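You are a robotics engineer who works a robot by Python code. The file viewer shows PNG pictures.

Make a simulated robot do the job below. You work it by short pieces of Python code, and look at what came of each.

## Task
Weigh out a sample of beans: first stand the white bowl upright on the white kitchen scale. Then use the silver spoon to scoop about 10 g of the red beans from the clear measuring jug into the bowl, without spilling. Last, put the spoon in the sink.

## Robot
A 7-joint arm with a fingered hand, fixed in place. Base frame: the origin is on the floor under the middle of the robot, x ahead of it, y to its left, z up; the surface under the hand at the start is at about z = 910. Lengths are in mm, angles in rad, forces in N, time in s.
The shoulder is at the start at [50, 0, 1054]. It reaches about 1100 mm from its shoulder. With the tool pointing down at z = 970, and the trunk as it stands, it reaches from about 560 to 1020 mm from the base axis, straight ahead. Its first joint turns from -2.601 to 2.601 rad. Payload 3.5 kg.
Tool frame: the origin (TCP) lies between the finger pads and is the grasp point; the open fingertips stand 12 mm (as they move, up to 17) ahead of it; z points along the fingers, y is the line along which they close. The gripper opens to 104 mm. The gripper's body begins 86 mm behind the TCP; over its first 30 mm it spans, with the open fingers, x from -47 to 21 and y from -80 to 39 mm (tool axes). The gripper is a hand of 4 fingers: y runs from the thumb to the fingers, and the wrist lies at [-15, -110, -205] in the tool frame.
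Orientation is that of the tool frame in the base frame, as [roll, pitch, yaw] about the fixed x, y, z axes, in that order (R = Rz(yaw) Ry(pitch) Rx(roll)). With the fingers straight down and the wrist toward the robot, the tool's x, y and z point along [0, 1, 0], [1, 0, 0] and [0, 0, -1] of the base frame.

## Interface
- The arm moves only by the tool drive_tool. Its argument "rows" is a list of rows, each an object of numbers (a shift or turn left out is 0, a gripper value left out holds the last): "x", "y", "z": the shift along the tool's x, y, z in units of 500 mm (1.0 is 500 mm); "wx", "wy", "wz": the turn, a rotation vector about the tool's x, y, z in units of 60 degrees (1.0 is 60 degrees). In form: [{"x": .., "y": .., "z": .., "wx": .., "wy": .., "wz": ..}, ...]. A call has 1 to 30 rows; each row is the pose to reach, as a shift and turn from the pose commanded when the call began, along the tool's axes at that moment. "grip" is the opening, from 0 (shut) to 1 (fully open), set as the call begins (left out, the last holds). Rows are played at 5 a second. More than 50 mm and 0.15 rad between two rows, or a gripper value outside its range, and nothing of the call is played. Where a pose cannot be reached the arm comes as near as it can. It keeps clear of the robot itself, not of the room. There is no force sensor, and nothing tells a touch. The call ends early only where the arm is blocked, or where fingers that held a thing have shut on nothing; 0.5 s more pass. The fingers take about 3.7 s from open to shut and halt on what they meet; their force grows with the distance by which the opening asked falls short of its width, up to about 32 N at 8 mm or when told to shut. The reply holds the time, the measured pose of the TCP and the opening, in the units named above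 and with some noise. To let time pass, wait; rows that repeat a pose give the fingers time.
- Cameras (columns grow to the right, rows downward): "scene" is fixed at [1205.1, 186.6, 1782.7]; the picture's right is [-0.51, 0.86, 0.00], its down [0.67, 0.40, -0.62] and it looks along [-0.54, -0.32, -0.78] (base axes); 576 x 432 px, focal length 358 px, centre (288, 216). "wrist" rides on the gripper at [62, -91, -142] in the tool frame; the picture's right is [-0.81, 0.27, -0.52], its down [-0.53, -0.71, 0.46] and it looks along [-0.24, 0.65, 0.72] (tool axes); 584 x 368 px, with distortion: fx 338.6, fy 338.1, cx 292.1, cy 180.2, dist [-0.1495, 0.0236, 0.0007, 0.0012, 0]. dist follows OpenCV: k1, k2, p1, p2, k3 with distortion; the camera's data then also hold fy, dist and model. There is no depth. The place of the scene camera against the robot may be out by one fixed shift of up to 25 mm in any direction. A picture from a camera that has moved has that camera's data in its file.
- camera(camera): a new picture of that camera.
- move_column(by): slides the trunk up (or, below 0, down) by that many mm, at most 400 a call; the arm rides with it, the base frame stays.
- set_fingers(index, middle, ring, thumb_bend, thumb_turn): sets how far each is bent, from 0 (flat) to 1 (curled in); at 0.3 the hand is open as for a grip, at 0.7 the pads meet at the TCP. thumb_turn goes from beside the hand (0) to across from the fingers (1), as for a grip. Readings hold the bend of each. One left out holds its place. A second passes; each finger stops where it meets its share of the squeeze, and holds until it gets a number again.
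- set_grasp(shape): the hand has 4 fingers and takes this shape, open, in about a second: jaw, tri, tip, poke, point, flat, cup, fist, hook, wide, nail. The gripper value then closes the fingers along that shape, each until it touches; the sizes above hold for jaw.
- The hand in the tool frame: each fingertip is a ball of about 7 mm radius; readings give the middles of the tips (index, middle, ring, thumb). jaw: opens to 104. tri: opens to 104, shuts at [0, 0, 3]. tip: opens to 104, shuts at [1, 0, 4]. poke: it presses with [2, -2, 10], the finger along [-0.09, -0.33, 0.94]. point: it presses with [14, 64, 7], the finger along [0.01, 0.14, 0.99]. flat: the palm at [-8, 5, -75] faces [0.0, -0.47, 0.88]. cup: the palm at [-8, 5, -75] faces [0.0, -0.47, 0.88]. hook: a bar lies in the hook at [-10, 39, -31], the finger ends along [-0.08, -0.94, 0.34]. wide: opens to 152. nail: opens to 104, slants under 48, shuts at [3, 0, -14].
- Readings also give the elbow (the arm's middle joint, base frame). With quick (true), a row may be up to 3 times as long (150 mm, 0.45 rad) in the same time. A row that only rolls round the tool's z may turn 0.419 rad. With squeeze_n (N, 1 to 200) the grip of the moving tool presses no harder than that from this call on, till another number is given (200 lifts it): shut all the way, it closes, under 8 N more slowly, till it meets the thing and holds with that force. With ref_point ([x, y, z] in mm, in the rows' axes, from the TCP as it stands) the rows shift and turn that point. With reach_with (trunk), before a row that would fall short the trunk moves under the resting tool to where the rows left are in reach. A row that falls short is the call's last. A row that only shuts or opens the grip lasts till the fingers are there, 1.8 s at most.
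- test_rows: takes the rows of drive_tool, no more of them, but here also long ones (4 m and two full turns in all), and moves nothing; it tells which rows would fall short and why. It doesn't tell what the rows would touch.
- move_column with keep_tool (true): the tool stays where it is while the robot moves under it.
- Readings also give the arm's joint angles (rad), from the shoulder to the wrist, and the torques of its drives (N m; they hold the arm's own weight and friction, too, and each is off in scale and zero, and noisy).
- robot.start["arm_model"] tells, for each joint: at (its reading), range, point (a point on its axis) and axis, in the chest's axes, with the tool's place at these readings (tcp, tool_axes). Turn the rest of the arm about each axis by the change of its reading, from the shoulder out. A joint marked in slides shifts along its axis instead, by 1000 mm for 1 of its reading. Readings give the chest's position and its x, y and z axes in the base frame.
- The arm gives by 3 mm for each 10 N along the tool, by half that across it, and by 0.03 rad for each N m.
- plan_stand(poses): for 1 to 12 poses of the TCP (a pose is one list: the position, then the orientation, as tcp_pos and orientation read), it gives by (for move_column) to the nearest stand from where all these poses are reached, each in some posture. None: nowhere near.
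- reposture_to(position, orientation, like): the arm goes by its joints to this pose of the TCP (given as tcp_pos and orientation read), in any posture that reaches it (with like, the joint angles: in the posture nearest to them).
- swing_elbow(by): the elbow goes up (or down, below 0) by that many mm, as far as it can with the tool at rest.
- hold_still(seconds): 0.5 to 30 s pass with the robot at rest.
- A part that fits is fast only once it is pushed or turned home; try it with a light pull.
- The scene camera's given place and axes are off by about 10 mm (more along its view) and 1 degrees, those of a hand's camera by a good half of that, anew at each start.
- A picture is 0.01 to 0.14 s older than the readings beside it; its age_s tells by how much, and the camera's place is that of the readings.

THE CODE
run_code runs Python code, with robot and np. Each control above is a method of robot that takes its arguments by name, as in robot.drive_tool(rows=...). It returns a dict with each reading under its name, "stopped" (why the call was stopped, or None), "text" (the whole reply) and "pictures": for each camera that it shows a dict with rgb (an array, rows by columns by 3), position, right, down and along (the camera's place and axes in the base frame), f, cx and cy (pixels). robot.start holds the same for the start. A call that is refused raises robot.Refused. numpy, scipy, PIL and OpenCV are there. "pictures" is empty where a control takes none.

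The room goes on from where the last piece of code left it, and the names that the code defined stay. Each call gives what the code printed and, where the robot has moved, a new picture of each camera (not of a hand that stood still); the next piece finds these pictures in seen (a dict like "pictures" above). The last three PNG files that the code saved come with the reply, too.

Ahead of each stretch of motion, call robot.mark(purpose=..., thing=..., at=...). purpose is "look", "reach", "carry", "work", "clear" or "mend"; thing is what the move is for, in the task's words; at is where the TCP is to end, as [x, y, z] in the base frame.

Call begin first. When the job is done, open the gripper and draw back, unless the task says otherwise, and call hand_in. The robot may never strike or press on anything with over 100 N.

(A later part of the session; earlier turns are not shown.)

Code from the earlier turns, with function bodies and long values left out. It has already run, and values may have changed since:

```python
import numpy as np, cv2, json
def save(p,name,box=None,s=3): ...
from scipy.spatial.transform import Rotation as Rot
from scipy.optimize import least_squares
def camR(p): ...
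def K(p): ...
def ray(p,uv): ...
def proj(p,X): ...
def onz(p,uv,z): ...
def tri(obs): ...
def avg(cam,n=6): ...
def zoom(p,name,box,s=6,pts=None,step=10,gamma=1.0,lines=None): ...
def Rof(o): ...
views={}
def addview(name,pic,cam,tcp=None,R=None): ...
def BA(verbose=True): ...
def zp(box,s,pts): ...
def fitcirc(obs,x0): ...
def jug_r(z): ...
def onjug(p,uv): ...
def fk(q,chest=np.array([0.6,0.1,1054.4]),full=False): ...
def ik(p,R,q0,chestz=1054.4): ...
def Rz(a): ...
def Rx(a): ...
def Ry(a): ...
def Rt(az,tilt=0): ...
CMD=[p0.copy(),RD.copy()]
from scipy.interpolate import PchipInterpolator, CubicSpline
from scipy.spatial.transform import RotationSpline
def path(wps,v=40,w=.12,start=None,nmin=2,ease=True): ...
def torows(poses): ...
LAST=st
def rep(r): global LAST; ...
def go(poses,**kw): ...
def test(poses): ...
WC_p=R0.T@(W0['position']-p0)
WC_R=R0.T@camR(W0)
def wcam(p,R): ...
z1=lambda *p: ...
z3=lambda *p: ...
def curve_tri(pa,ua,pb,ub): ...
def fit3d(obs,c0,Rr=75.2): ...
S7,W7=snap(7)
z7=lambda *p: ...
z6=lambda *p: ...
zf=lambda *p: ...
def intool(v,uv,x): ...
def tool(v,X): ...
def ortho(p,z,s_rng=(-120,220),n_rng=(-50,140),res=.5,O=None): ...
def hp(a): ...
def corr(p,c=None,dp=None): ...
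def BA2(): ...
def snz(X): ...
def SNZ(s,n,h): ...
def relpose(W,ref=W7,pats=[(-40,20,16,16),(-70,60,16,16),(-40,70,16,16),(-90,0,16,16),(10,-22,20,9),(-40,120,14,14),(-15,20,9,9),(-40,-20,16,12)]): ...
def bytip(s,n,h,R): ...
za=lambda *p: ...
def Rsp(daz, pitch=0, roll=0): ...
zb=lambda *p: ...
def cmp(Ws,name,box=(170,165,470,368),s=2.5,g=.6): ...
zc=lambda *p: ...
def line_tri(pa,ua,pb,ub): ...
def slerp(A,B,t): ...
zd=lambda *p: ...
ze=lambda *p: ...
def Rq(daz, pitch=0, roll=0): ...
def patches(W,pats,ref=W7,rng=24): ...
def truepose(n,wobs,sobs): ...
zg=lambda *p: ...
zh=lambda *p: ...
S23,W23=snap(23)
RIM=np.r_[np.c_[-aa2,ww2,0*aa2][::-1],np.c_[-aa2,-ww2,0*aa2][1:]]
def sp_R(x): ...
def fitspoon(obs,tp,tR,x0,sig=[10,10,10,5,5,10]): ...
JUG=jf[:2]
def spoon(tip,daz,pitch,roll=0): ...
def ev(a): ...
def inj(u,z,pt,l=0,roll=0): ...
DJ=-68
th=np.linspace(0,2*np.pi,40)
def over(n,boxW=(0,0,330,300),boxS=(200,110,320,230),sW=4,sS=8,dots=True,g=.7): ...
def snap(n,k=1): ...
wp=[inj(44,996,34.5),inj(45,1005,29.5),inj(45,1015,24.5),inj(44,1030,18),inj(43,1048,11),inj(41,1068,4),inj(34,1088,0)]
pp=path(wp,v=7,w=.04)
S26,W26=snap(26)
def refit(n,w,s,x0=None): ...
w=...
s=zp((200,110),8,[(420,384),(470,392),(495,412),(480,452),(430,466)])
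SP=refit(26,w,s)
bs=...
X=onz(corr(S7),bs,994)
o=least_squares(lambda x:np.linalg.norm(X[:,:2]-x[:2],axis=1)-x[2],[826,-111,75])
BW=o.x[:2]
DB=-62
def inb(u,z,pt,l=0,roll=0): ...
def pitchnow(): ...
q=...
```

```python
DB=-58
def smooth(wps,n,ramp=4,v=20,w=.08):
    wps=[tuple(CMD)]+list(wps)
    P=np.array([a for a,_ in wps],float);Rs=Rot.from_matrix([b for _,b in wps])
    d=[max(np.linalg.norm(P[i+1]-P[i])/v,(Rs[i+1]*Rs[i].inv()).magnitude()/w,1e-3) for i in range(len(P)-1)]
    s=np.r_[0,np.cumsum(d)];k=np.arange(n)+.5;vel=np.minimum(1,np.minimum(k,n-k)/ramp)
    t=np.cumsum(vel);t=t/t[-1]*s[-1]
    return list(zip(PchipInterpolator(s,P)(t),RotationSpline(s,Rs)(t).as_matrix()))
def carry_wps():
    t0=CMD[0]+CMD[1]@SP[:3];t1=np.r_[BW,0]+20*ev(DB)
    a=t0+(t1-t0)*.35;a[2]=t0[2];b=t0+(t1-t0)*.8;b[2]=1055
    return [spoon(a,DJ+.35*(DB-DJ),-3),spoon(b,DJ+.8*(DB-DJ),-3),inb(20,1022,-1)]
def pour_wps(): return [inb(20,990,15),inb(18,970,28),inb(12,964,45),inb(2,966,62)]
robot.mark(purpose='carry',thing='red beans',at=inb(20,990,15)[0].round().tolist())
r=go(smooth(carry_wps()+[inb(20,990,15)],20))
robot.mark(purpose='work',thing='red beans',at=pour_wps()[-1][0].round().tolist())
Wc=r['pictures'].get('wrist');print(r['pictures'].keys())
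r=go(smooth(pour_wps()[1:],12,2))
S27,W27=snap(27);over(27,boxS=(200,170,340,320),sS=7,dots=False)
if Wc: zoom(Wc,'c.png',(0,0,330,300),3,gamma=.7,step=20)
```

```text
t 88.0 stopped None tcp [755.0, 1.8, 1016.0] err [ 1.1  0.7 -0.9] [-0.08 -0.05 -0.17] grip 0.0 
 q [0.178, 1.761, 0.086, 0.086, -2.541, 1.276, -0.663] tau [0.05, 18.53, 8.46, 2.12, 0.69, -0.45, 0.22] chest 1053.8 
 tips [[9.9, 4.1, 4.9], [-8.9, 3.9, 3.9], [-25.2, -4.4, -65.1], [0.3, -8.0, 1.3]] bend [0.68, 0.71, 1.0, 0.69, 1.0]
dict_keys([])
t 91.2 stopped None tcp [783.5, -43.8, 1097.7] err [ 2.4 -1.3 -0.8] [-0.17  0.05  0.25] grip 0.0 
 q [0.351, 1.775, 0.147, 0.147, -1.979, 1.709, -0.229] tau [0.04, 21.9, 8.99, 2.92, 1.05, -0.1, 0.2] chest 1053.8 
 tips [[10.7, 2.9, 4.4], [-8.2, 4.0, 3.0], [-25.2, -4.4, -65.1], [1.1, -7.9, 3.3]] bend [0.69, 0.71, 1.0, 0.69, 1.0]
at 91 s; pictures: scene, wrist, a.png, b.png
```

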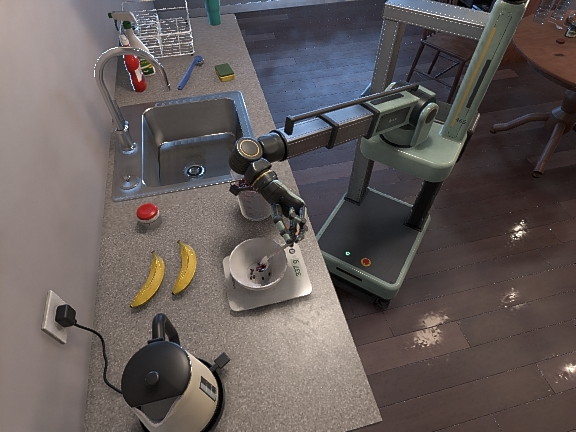

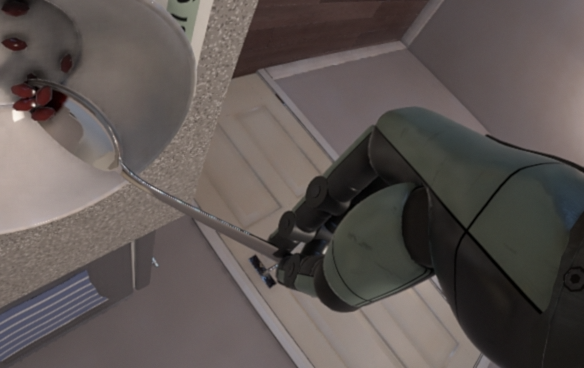

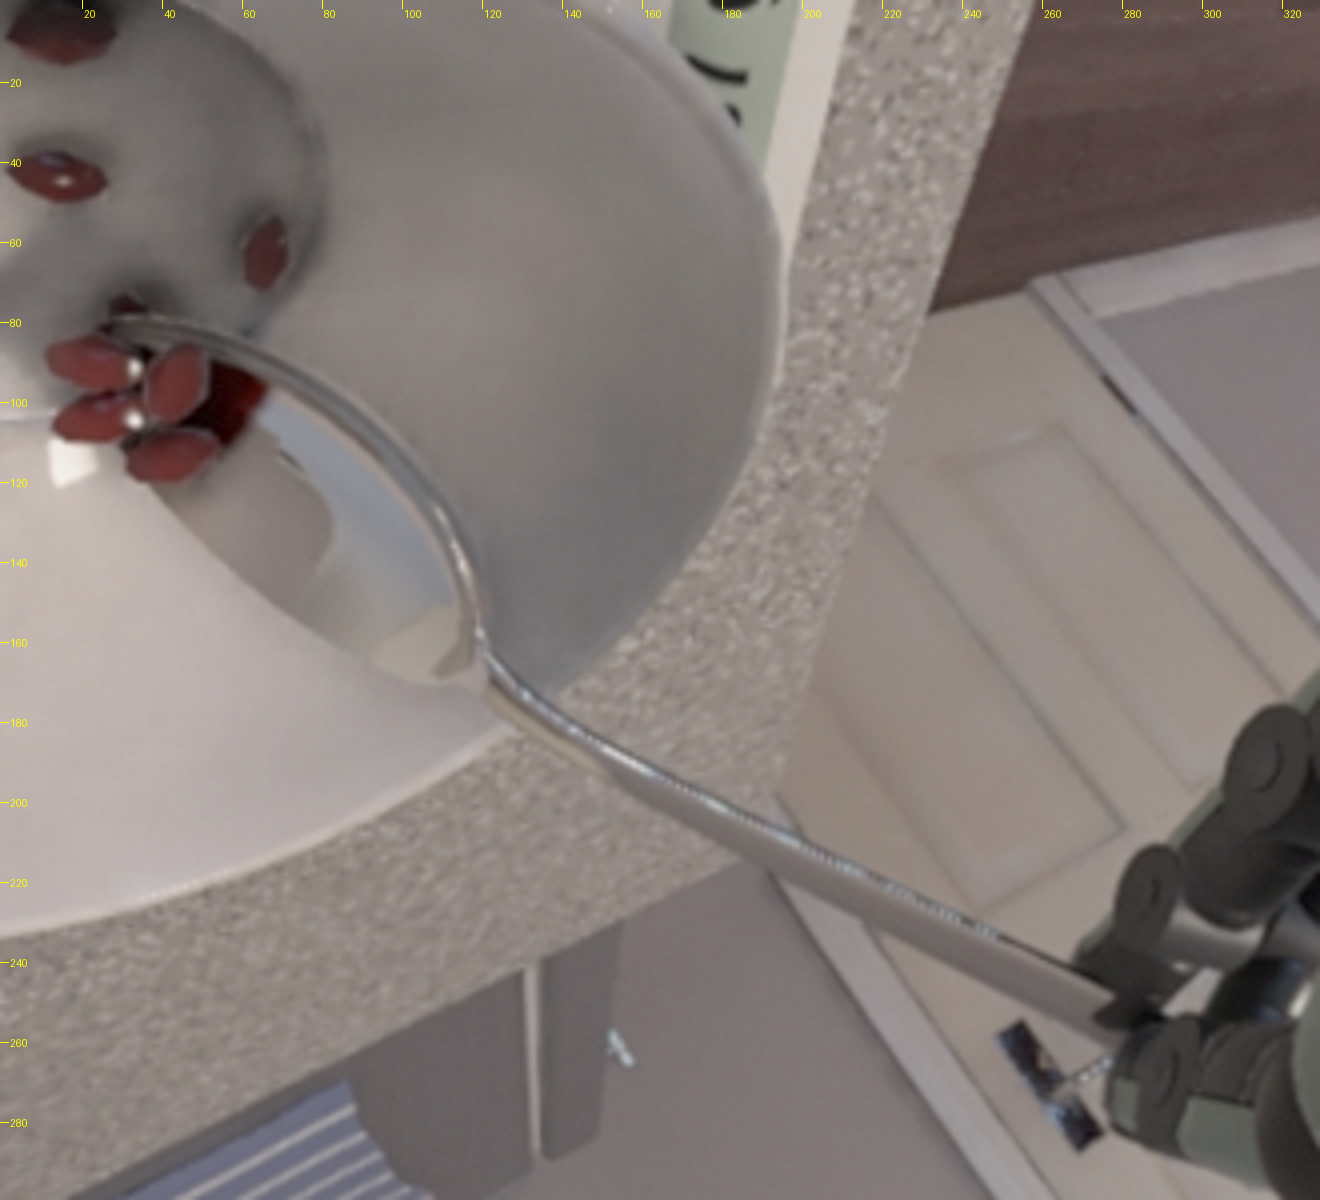

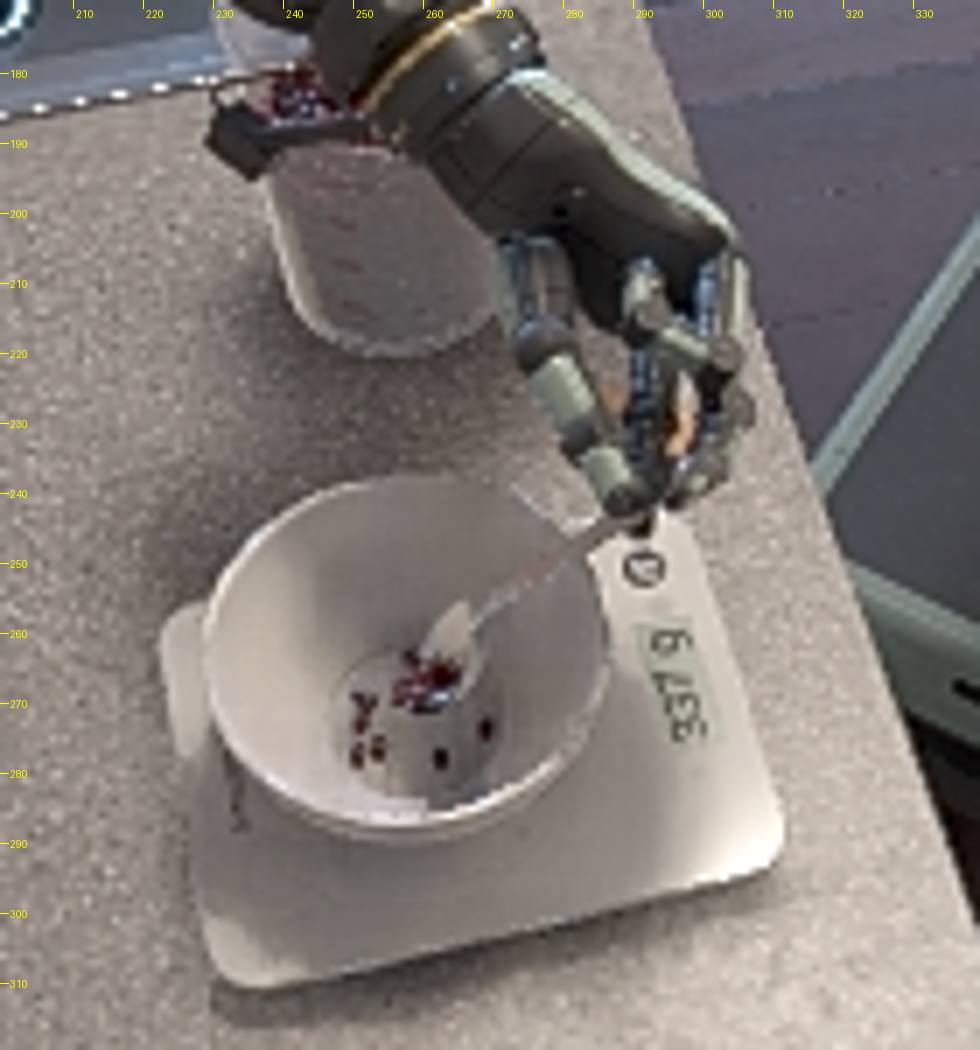

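```python
p=inb(-2,964,83);print(ik(*p,LAST['joint angles']),p[0]+p[1]@[69,-90,-146],p[0]+p[1]@[-15,-110,-205])
robot.mark(purpose='work',thing='red beans',at=p[0].round().tolist())
r=go(smooth([inb(0,965,72),p],6,2))
S28,W28=snap(28);over(28,boxS=(200,170,340,320),sS=7,dots=False)
```

```text
(array([ 0.415,  1.724,  0.172,  0.172, -1.711,  1.797,  0.004]), 0.0) [ 761.85  -258.781 1078.205] [ 724.04  -296.334 1168.189]
t 93.2 stopped None tcp [808.5, -83.0, 1117.8] err [ 1.3  1.2 -1. ] [-0.   -0.11  0.05] grip 0.0 
 q [0.414, 1.724, 0.173, 0.173, -1.71, 1.794, 0.003] tau [-0.6, 23.48, 5.51, 1.97, 1.21, -0.22, 0.37] chest 1053.8 
 tips [[7.7, 3.6, 4.5], [-10.1, 5.0, 3.9], [-25.2, -4.4, -65.1], [-0.3, -7.8, 3.1]] bend [0.69, 0.71, 1.0, 0.7, 1.0]
at 93 s; pictures: scene, wrist, a.png, b.png
```

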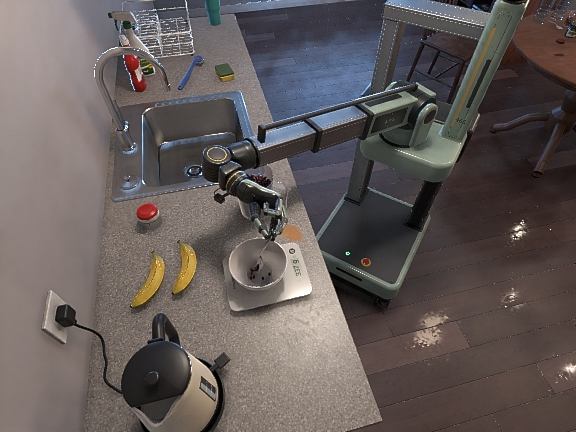

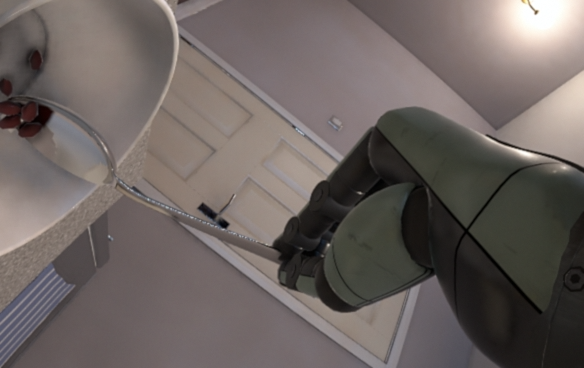

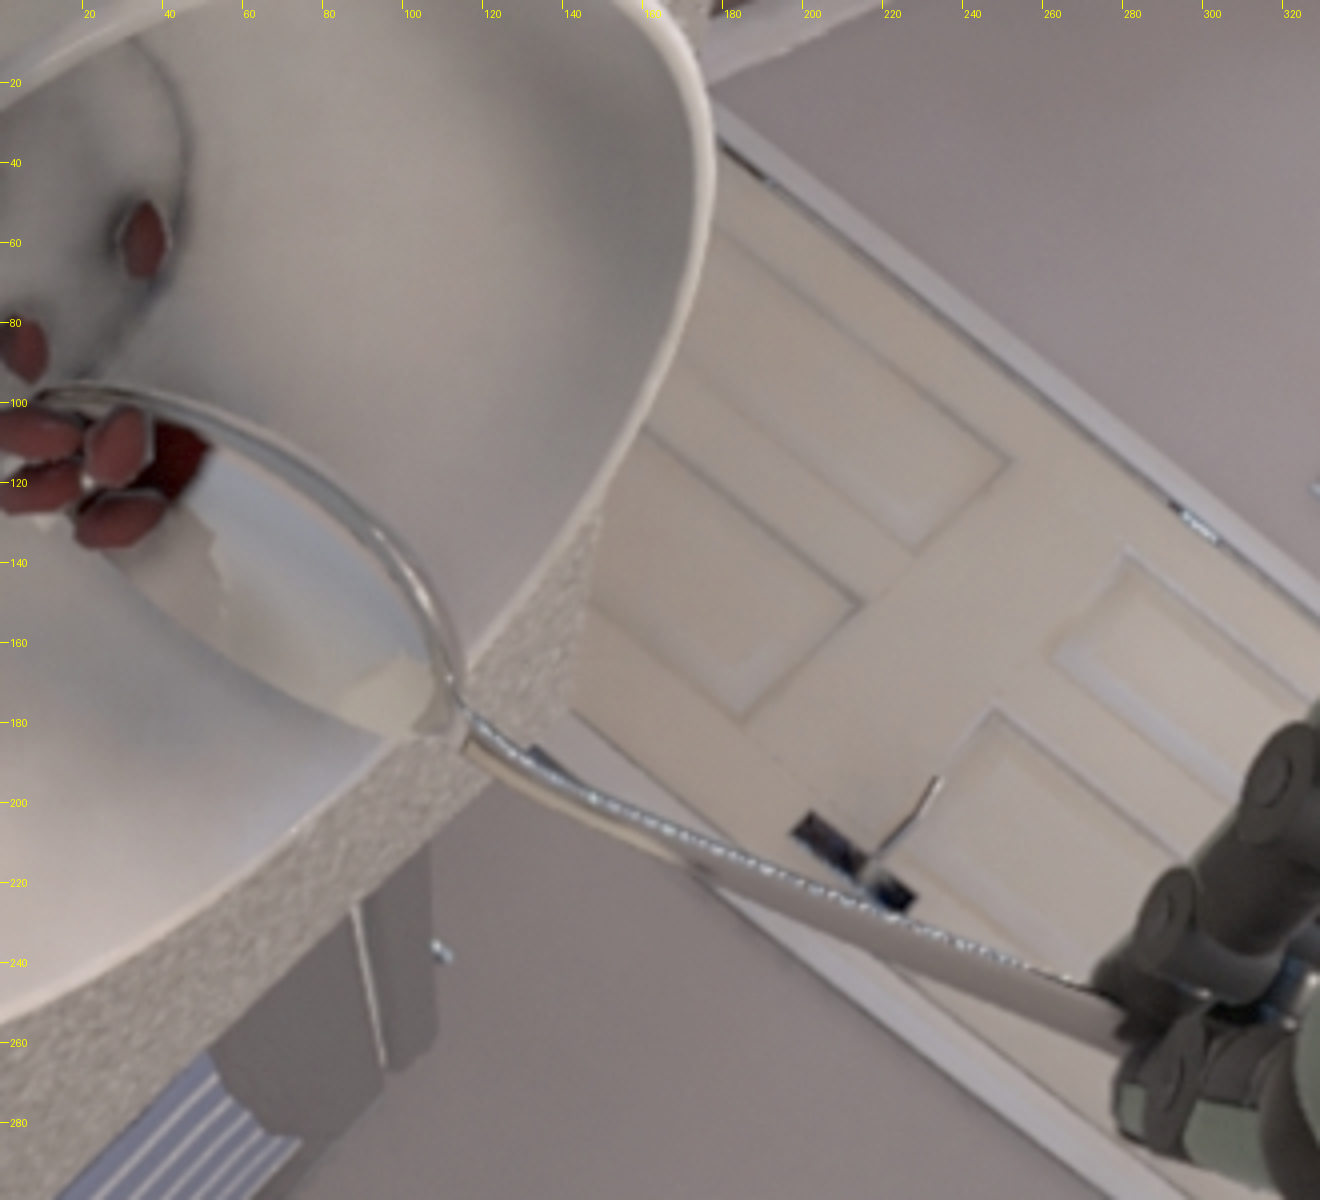

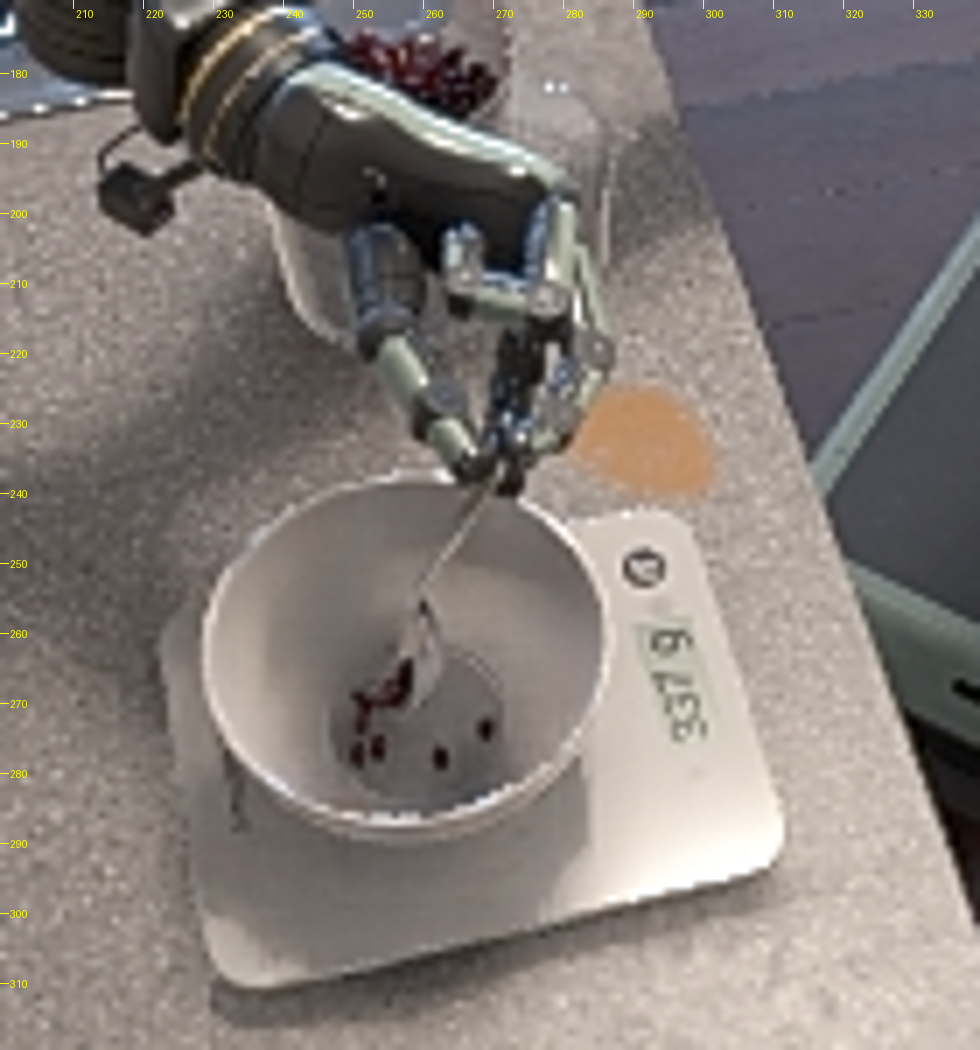

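```python
S28=avg('scene',4);views['S28']['pic']=S28
zoom(S28,'b.png',(240,205,300,285),14,gamma=.6,step=5)
cmp([W23,W26,W28],'a.png',box=(240,200,340,310),s=5,g=.45)
w=zp((0,0),4,[(35,395),(90,380),(190,396),(280,436),(360,500),(420,570),(455,660),(440,732),(380,735),(280,690),(180,620),(110,555)])
s=zp((200,170),7,[(423,600),(398,650),(440,640),(415,708)])
SPn=refit(28,w,s)
def clear_jug(p,R):
    wr=p+R@[-15,-110,-205];sh=np.array([50,0,LAST['chest position'][2]])
    J=np.c_[JUG+65*np.c_[np.cos(th),np.sin(th)],1053+0*th];d=(wr-sh)/np.linalg.norm(wr-sh)
    t=((J-sh)@d).clip(0,np.linalg.norm(wr-sh));return np.linalg.norm(J-sh-t[:,None]*d,axis=1).min().round()
print(clear_jug(*CMD));print(CMD[0]+CMD[1]@SPn[:3],-np.degrees(np.arcsin((CMD[1]@sp_R(SPn))[2])))
```

```text
[160.296  -9.954   3.122  -1.75    0.263   9.893] [ 0.2 -2.3  0.1 -0.2 -2.   0.8 -0.9 -1.5 -0.2  0.4  1.6 -3.  -1.2  1.3  0.3 -0.6 -0.4 -1.  -4.2 -1.8]
88.0
[ 828.635 -119.573  963.572] [ 77.815   3.56  -11.638]
at 93 s; pictures: b.png, a.png
```

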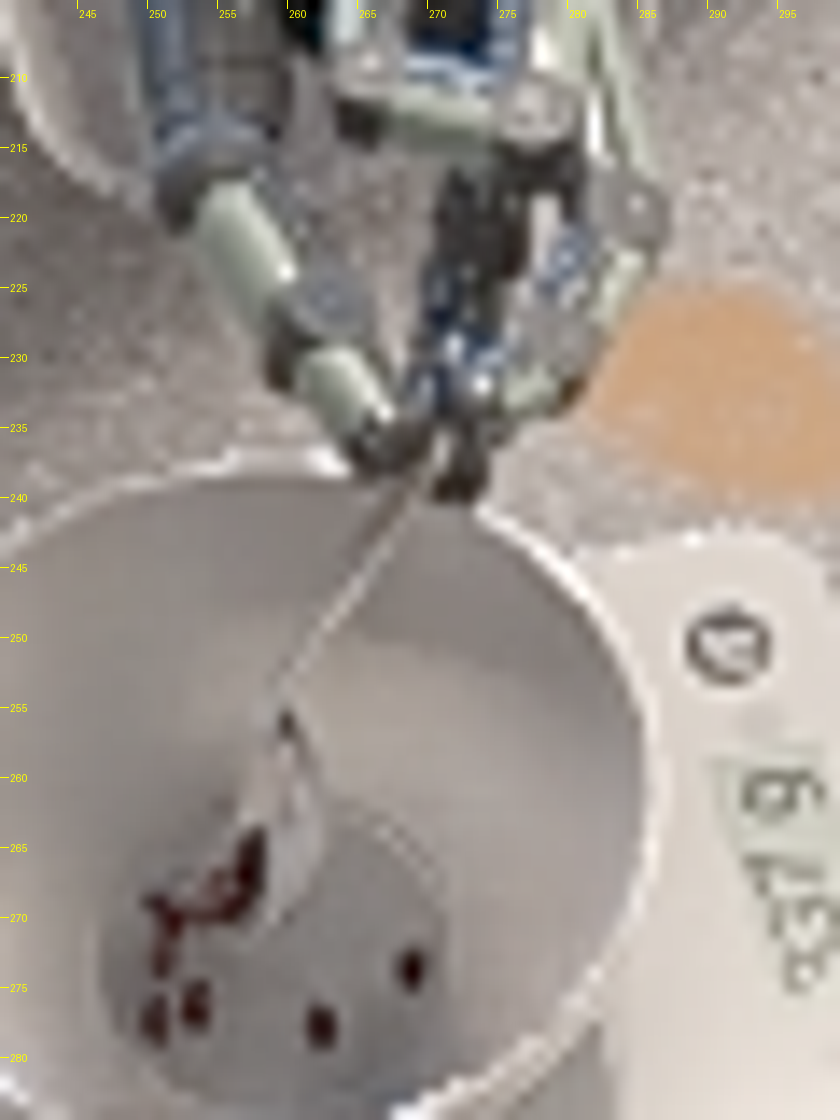

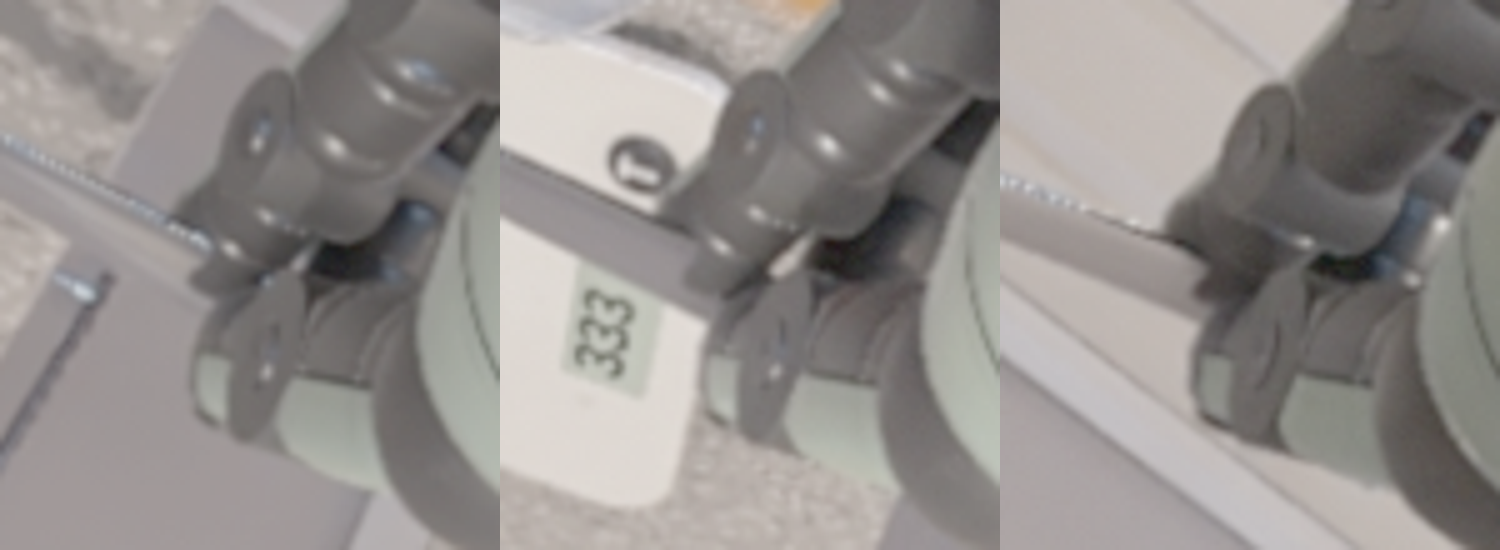

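```python
SPlevel=SP.copy();SP=np.array([160,-12,1,0,-.5,10.])
p=inb(-8,968,100);q,e=ik(*p,LAST['joint angles']);print(q,e,clear_jug(*p),p[0]+p[1]@[69,-90,-146],p[0]+p[1]@[-15,-110,-205])
if clear_jug(*p)<68:
    R=Rot.from_rotvec(np.radians(-7)*ev(DB)).as_matrix()@p[1];p=(np.r_[BW,968]-8*ev(DB)-R@SP[:3],R)
    q,e=ik(*p,LAST['joint angles']);print(q,e,clear_jug(*p),p[0]+p[1]@[-15,-110,-205])
assert clear_jug(*p)>=68 and e<1
robot.mark(purpose='work',thing='red beans',at=p[0].round().tolist())
r=go(smooth([p],6,2))
S29,W29=snap(29);over(29,boxS=(200,170,340,320),sS=7,dots=False)
```

```text
[ 0.462  1.65   0.19   0.19  -1.413  1.818  0.243] 0.0 47.0 [ 769.143 -278.703 1039.037] [ 746.637 -345.537 1116.261]
[ 0.441  1.676  0.196  0.196 -1.497  1.796  0.334] 0.0 61.0 [ 763.133 -335.229 1137.774]
Traceback (most recent call last):
  File "code55", line 7, in <module>
    assert clear_jug(*p)>=68 and e<1
           ^^^^^^^^^^^^^^^^^^^^^^^^^
AssertionError
at 93 s; pictures: none, as the robot has not moved
```

```python
def leanb(u,z,pt,lean,daz=None):
    daz=DB if daz is None else daz
    R=Rot.from_rotvec(np.radians(-lean)*ev(daz)).as_matrix()@spoon([0,0,0],daz,pt)[1];return (np.r_[BW,z]+u*ev(daz)-R@SP[:3],R)
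p=leanb(-6,972,99,16);q,e=ik(*p,LAST['joint angles']);print(q,e,clear_jug(*p),p[0]+p[1]@[-15,-110,-205])
pp=smooth([p],7,2);print([clear_jug(*a) for a in pp],np.array([a+b@SP[:3] for a,b in pp]).round())
assert clear_jug(*p)>=75 and e<1
robot.mark(purpose='work',thing='red beans',at=p[0].round().tolist())
r=go(pp)
S29,W29=snap(29);over(29,boxS=(200,170,340,320),sS=7,dots=False)
```

```text
[ 0.409  1.712  0.206  0.206 -1.615  1.785  0.445] 0.0 81.0 [ 787.721 -319.143 1168.369]
[np.float64(88.0), np.float64(87.0), np.float64(85.0), np.float64(84.0), np.float64(82.0), np.float64(81.0), np.float64(81.0)] [[ 828. -122.  964.]
 [ 827. -121.  963.]
 [ 825. -118.  964.]
 [ 823. -116.  965.]
 [ 821. -114.  968.]
 [ 820. -112.  971.]
 [ 819. -112.  972.]]
t 95.6 stopped None tcp [860.7, -101.7, 1125.5] err [-1.5  0.6 -0.8] [-0.26 -0.13  0.24] grip 0.0 
 q [0.41, 1.712, 0.206, 0.206, -1.618, 1.789, 0.443] tau [-0.46, 25.62, 5.69, 1.57, 1.18, -0.08, 0.3] chest 1053.8 
 tips [[10.6, 1.6, 3.1], [-8.8, 5.4, 3.8], [-25.2, -4.4, -65.1], [0.0, -8.4, 1.9]] bend [0.7, 0.7, 1.0, 0.69, 1.0]
at 96 s; pictures: scene, wrist, a.png, b.png
```

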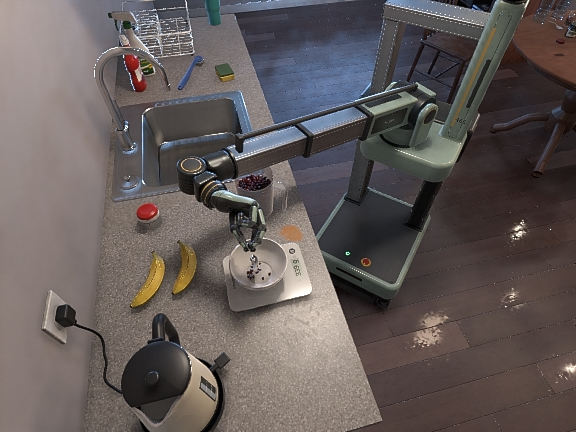

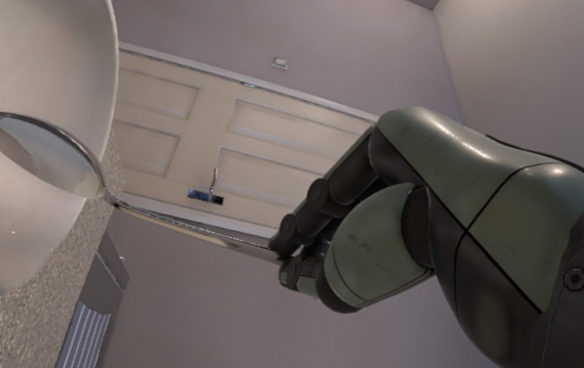

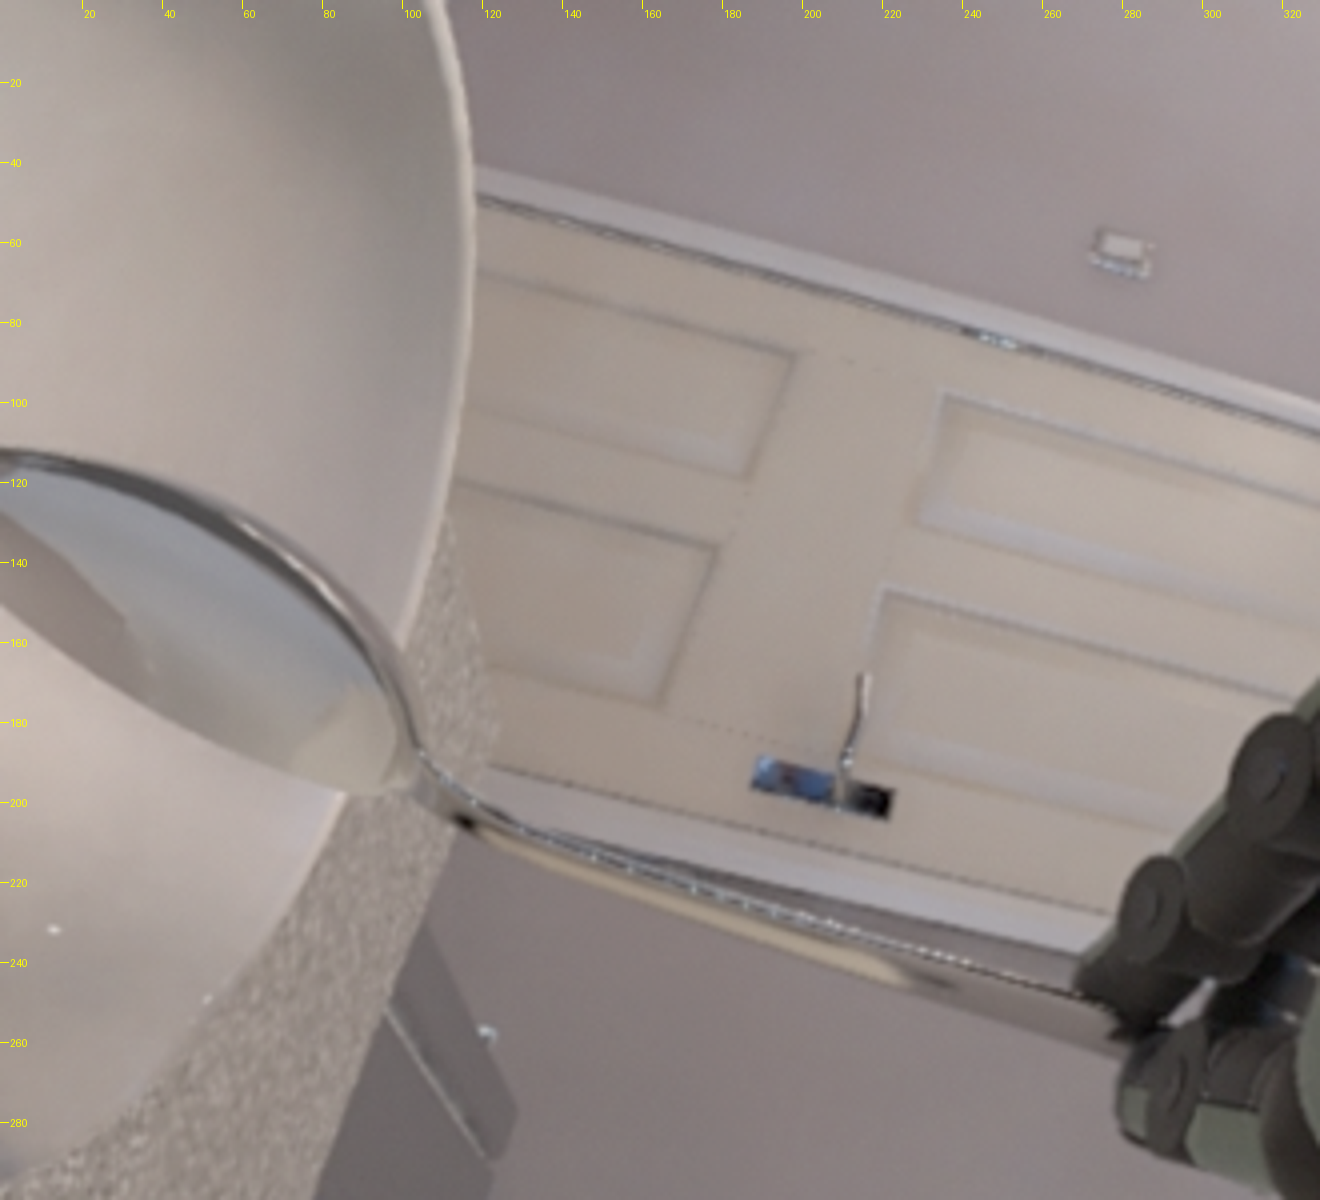

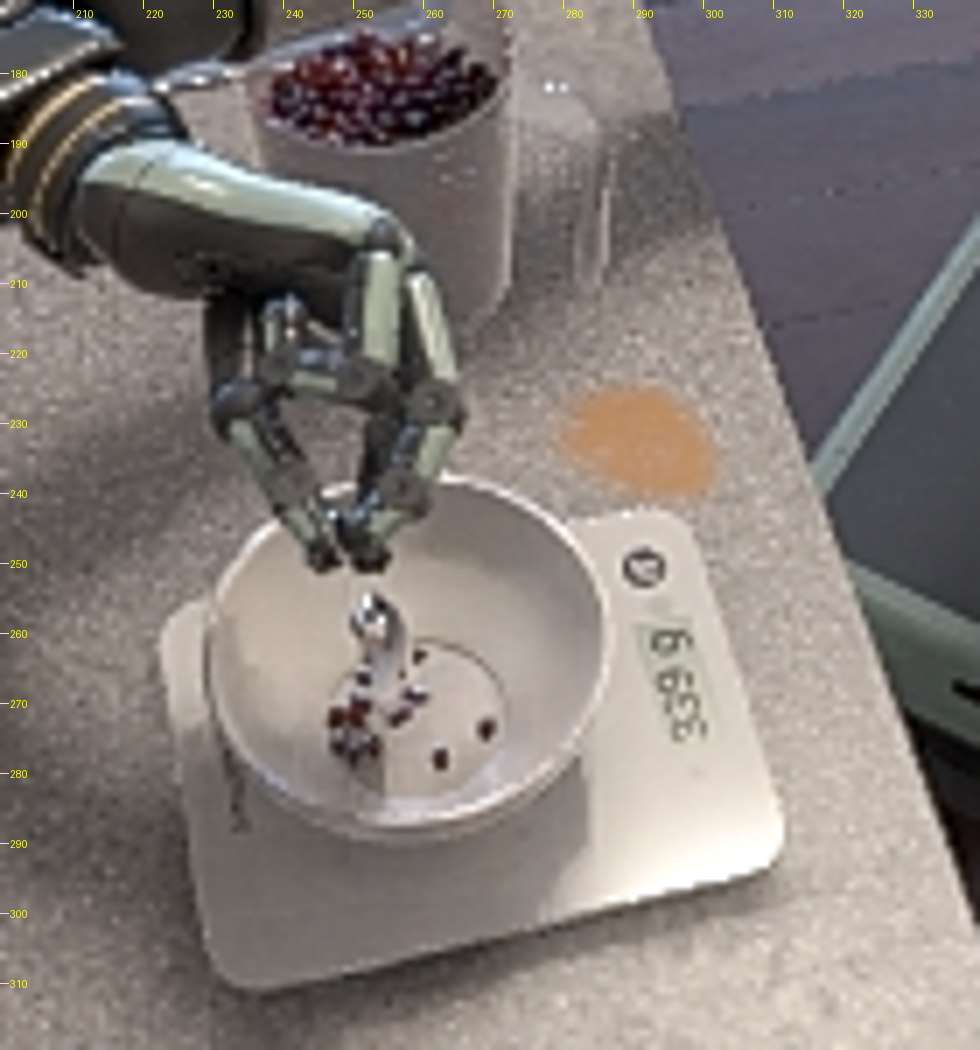

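```python
w=zp((0,0),4,[(5,447),(100,460),(200,495),(290,555),(360,630),(410,720),(370,793),(310,785),(220,752),(110,688),(10,612)])
s=zp((200,170),7,[(372,594),(404,640),(398,685)])
SP=refit(29,w,s)
t0=CMD[0]+CMD[1]@SP[:3];print(t0)
P1=inj(-10,1085,55);print(ik(*P1,LAST['joint angles']))
def tipwp(t,R): return (np.array(t)-R@SP[:3],R)
pp=smooth([tipwp([t0[0]-5,t0[1],1020],slerp(CMD[1],P1[1],.3)),tipwp([750,-175,1085],slerp(CMD[1],P1[1],.75)),P1],15,2.5)
print([clear_jug(*a) for a in pp],np.array([a+b@SP[:3] for a,b in pp]).round());test(pp)
robot.mark(purpose='carry',thing='silver spoon',at=P1[0].round().tolist())
r=go(pp)
S30,W30=snap(30);over(30)
```

```text
[159.859 -24.344   3.268   2.411  -3.444  10.414] [ 0.8  0.4  1.  -0.1  0.2 -0.3 -1.  -0.1  1.2  0.3 -1.8  0.7  1.7  0.3 -1.8  0.7  2.1  0.2]
[ 828.548 -119.403  969.056]
(array([ 0.68 ,  2.022,  0.089,  0.089, -1.888,  1.944, -0.028]), 0.0)
[np.float64(86.0), np.float64(102.0), np.float64(127.0), np.float64(147.0), np.float64(168.0), np.float64(188.0), np.float64(205.0), np.float64(217.0), np.float64(227.0), np.float64(236.0), np.float64(245.0), np.float64(254.0), np.float64(263.0), np.float64(269.0), np.float64(271.0)] [[ 829. -118.  974.]
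 [ 829. -116.  988.]
 [ 826. -116. 1010.]
 [ 820. -125. 1028.]
 [ 807. -137. 1047.]
 [ 789. -151. 1064.]
 [ 769. -164. 1078.]
 [ 748. -176. 1085.]
 [ 728. -187. 1089.]
 [ 706. -200. 1091.]
 [ 684. -212. 1092.]
 [ 661. -226. 1091.]
 [ 639. -241. 1088.]
 [ 625. -251. 1086.]
 [ 620. -254. 1085.]]
every row is in reach
fingertips at the last pose, as now bent (base frame): [[586.0, -158.0, 1198.0], [581.0, -146.0, 1212.0], [524.0, -179.0, 1241.0], [587.0, -161.0, 1213.0]]
t 99.1 stopped None tcp [580.1, -157.0, 1209.0] err [-1.8 -0.1  0.7] [0.04 0.02 0.13] grip 0.0 
 q [0.679, 2.023, 0.089, 0.089, -1.885, 1.946, -0.026] tau [-0.43, 18.04, 19.02, 7.54, 0.83, -0.59, 0.15] chest 1053.8 
 tips [[7.9, 1.8, 4.5], [-8.3, 5.1, 4.3], [-25.2, -4.4, -65.1], [-0.1, -8.8, 2.1]] bend [0.7, 0.71, 1.0, 0.69, 1.0]
at 99 s; pictures: scene, wrist, a.png, b.png
```

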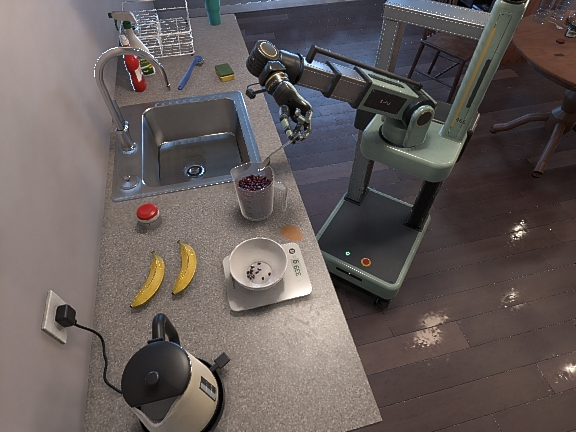

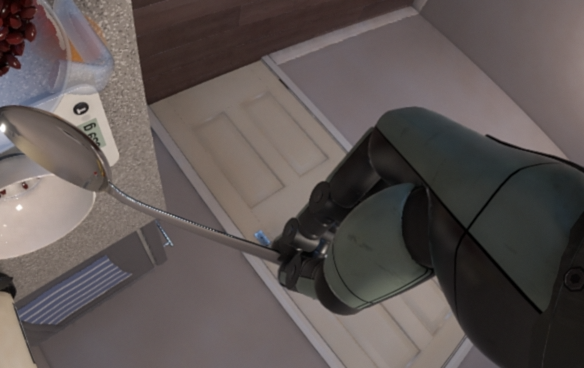

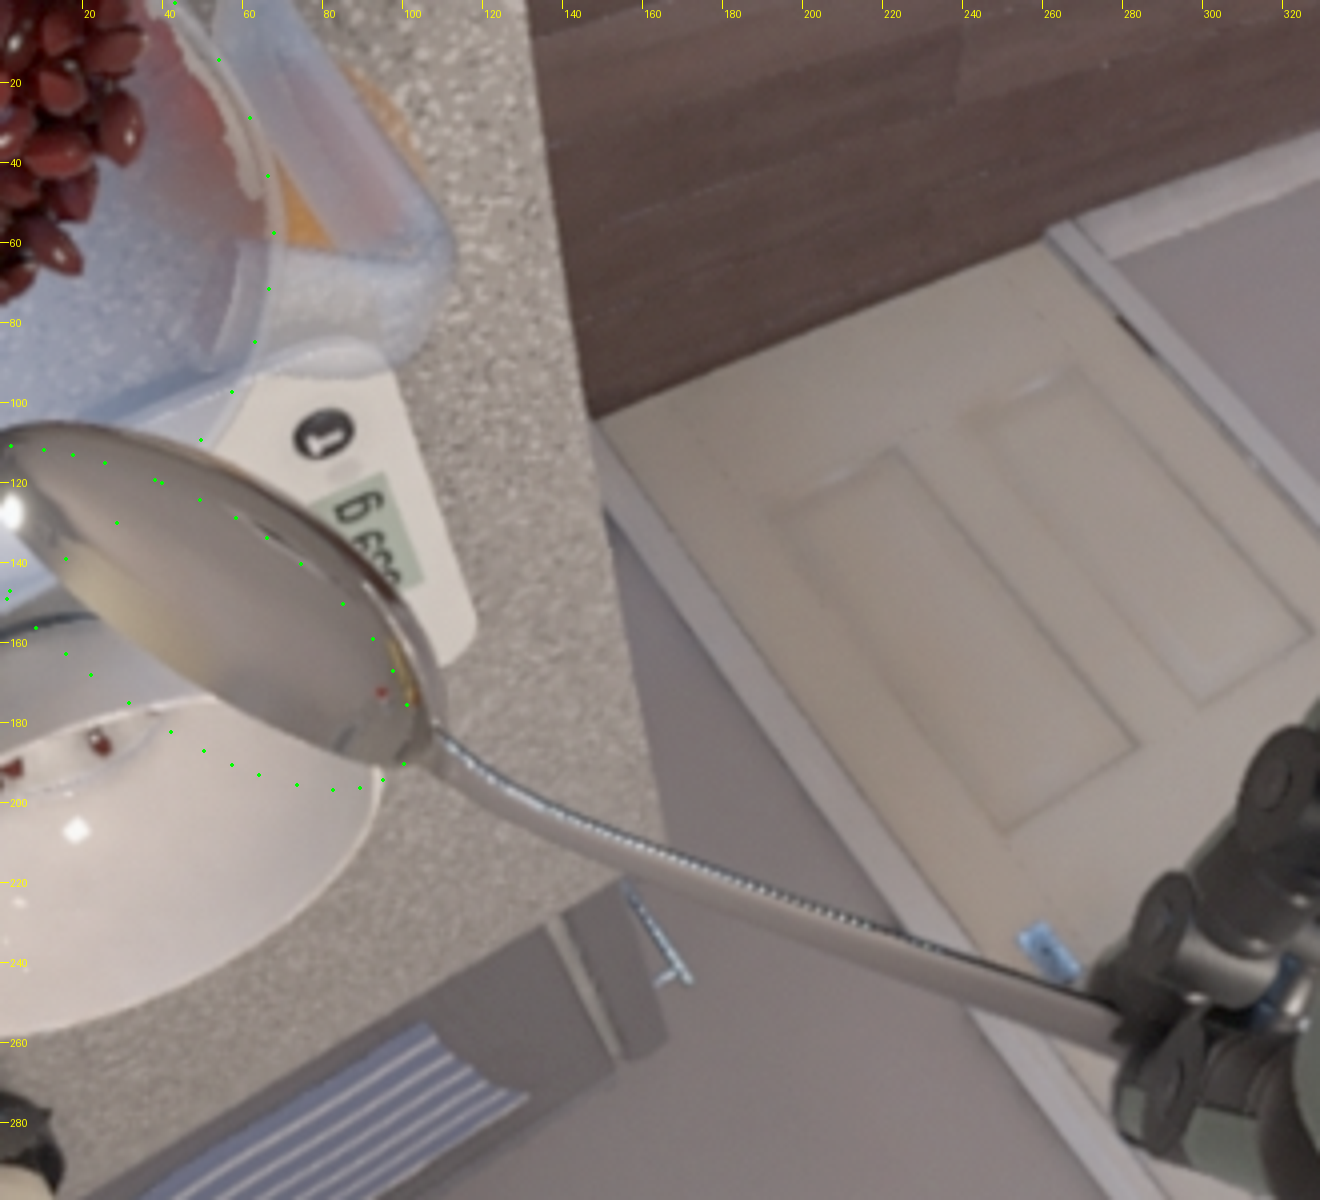

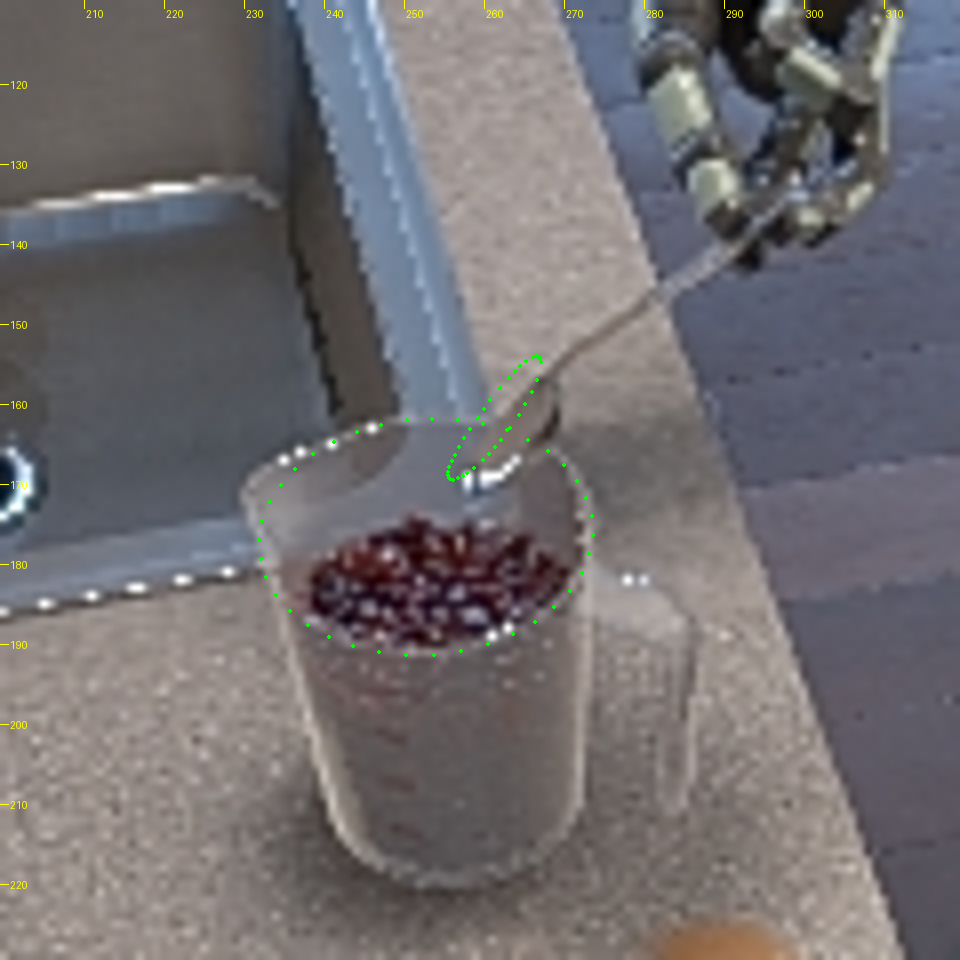

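```python
w=zp((0,0),4,[(5,430),(70,421),(180,445),(280,490),(370,560),(425,630),(443,700),(400,768),(340,760),(250,718),(150,655),(50,575)])
s=zp((200,110),8,[(545,376),(559,410),(552,438),(520,468),(480,490),(463,485),(500,418)])
SP=refit(30,w,s)
SP[1]+=1.5;SP[4]+=.5
wp=[inj(-14,1040,54),inj(-8,1010,54),inj(6,994,52),inj(22,989,46),inj(38,993,39),inj(42,997,36),inj(43,1006,32),inj(43,1016,27),inj(43,1031,20),inj(42,1049,12.5),inj(40,1069,5),inj(34,1092,0)]
q=LAST['joint angles']
for a in (wp[0],wp[4],wp[-1]): q,e=ik(*a,q);print(q,e)
robot.mark(purpose='work',thing='red beans',at=wp[-1][0].round().tolist())
r=go(path(wp[:5],v=10,w=.04))
r=go(path(wp[5:],v=7.5,w=.045))
S31,W31=snap(31);over(31,dots=False)
```

```text
[159.852 -16.998   4.707  -0.7    -3.214  10.75 ] [ 0.2 -2.  -0.6 -0.  -1.5  0.3 -0.3 -0.5 -0.5 -0.2  1.2 -2.9 -0.9  1.7  0.8 -1.6 -0.  -1.5 -2.9 -1.5 -0.1 -0.6 -0.7]
[ 0.701  1.944  0.08   0.08  -1.888  1.944 -0.159] 0.0
[ 0.696  1.859  0.069  0.069 -2.109  1.845 -0.478] 0.0
[ 0.545  1.984  0.022  0.022 -2.545  1.526 -0.797] 0.0
t 102.9 stopped None tcp [582.1, -182.4, 1089.9] err [-0.6  0.   1.1] [0.14 0.04 0.02] grip 0.0 
 q [0.695, 1.861, 0.07, 0.07, -2.107, 1.847, -0.473] tau [-0.66, 16.6, 13.48, 5.23, 0.73, -0.29, 0.2] chest 1053.8 
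 tips [[9.9, 3.5, 3.8], [-8.2, 4.2, 3.0], [-25.2, -4.4, -65.1], [1.2, -7.8, 2.0]] bend [0.68, 0.71, 1.0, 0.69, 1.0]
t 107.3 stopped None tcp [570.1, -149.1, 1085.7] err [0.7 0.3 0.2] [-0.06  0.03 -0.08] grip 0.0 
 q [0.541, 1.984, 0.023, 0.023, -2.548, 1.525, -0.794] tau [-0.86, 13.48, 18.0, 6.53, 0.8, -0.68, 0.08] chest 1053.8 
 tips [[8.9, 3.5, 3.7], [-8.9, 2.9, 4.1], [-25.2, -4.4, -65.1], [0.6, -6.9, 3.4]] bend [0.67, 0.71, 1.0, 0.69, 1.0]
at 109 s; pictures: scene, wrist, a.png, b.png
```

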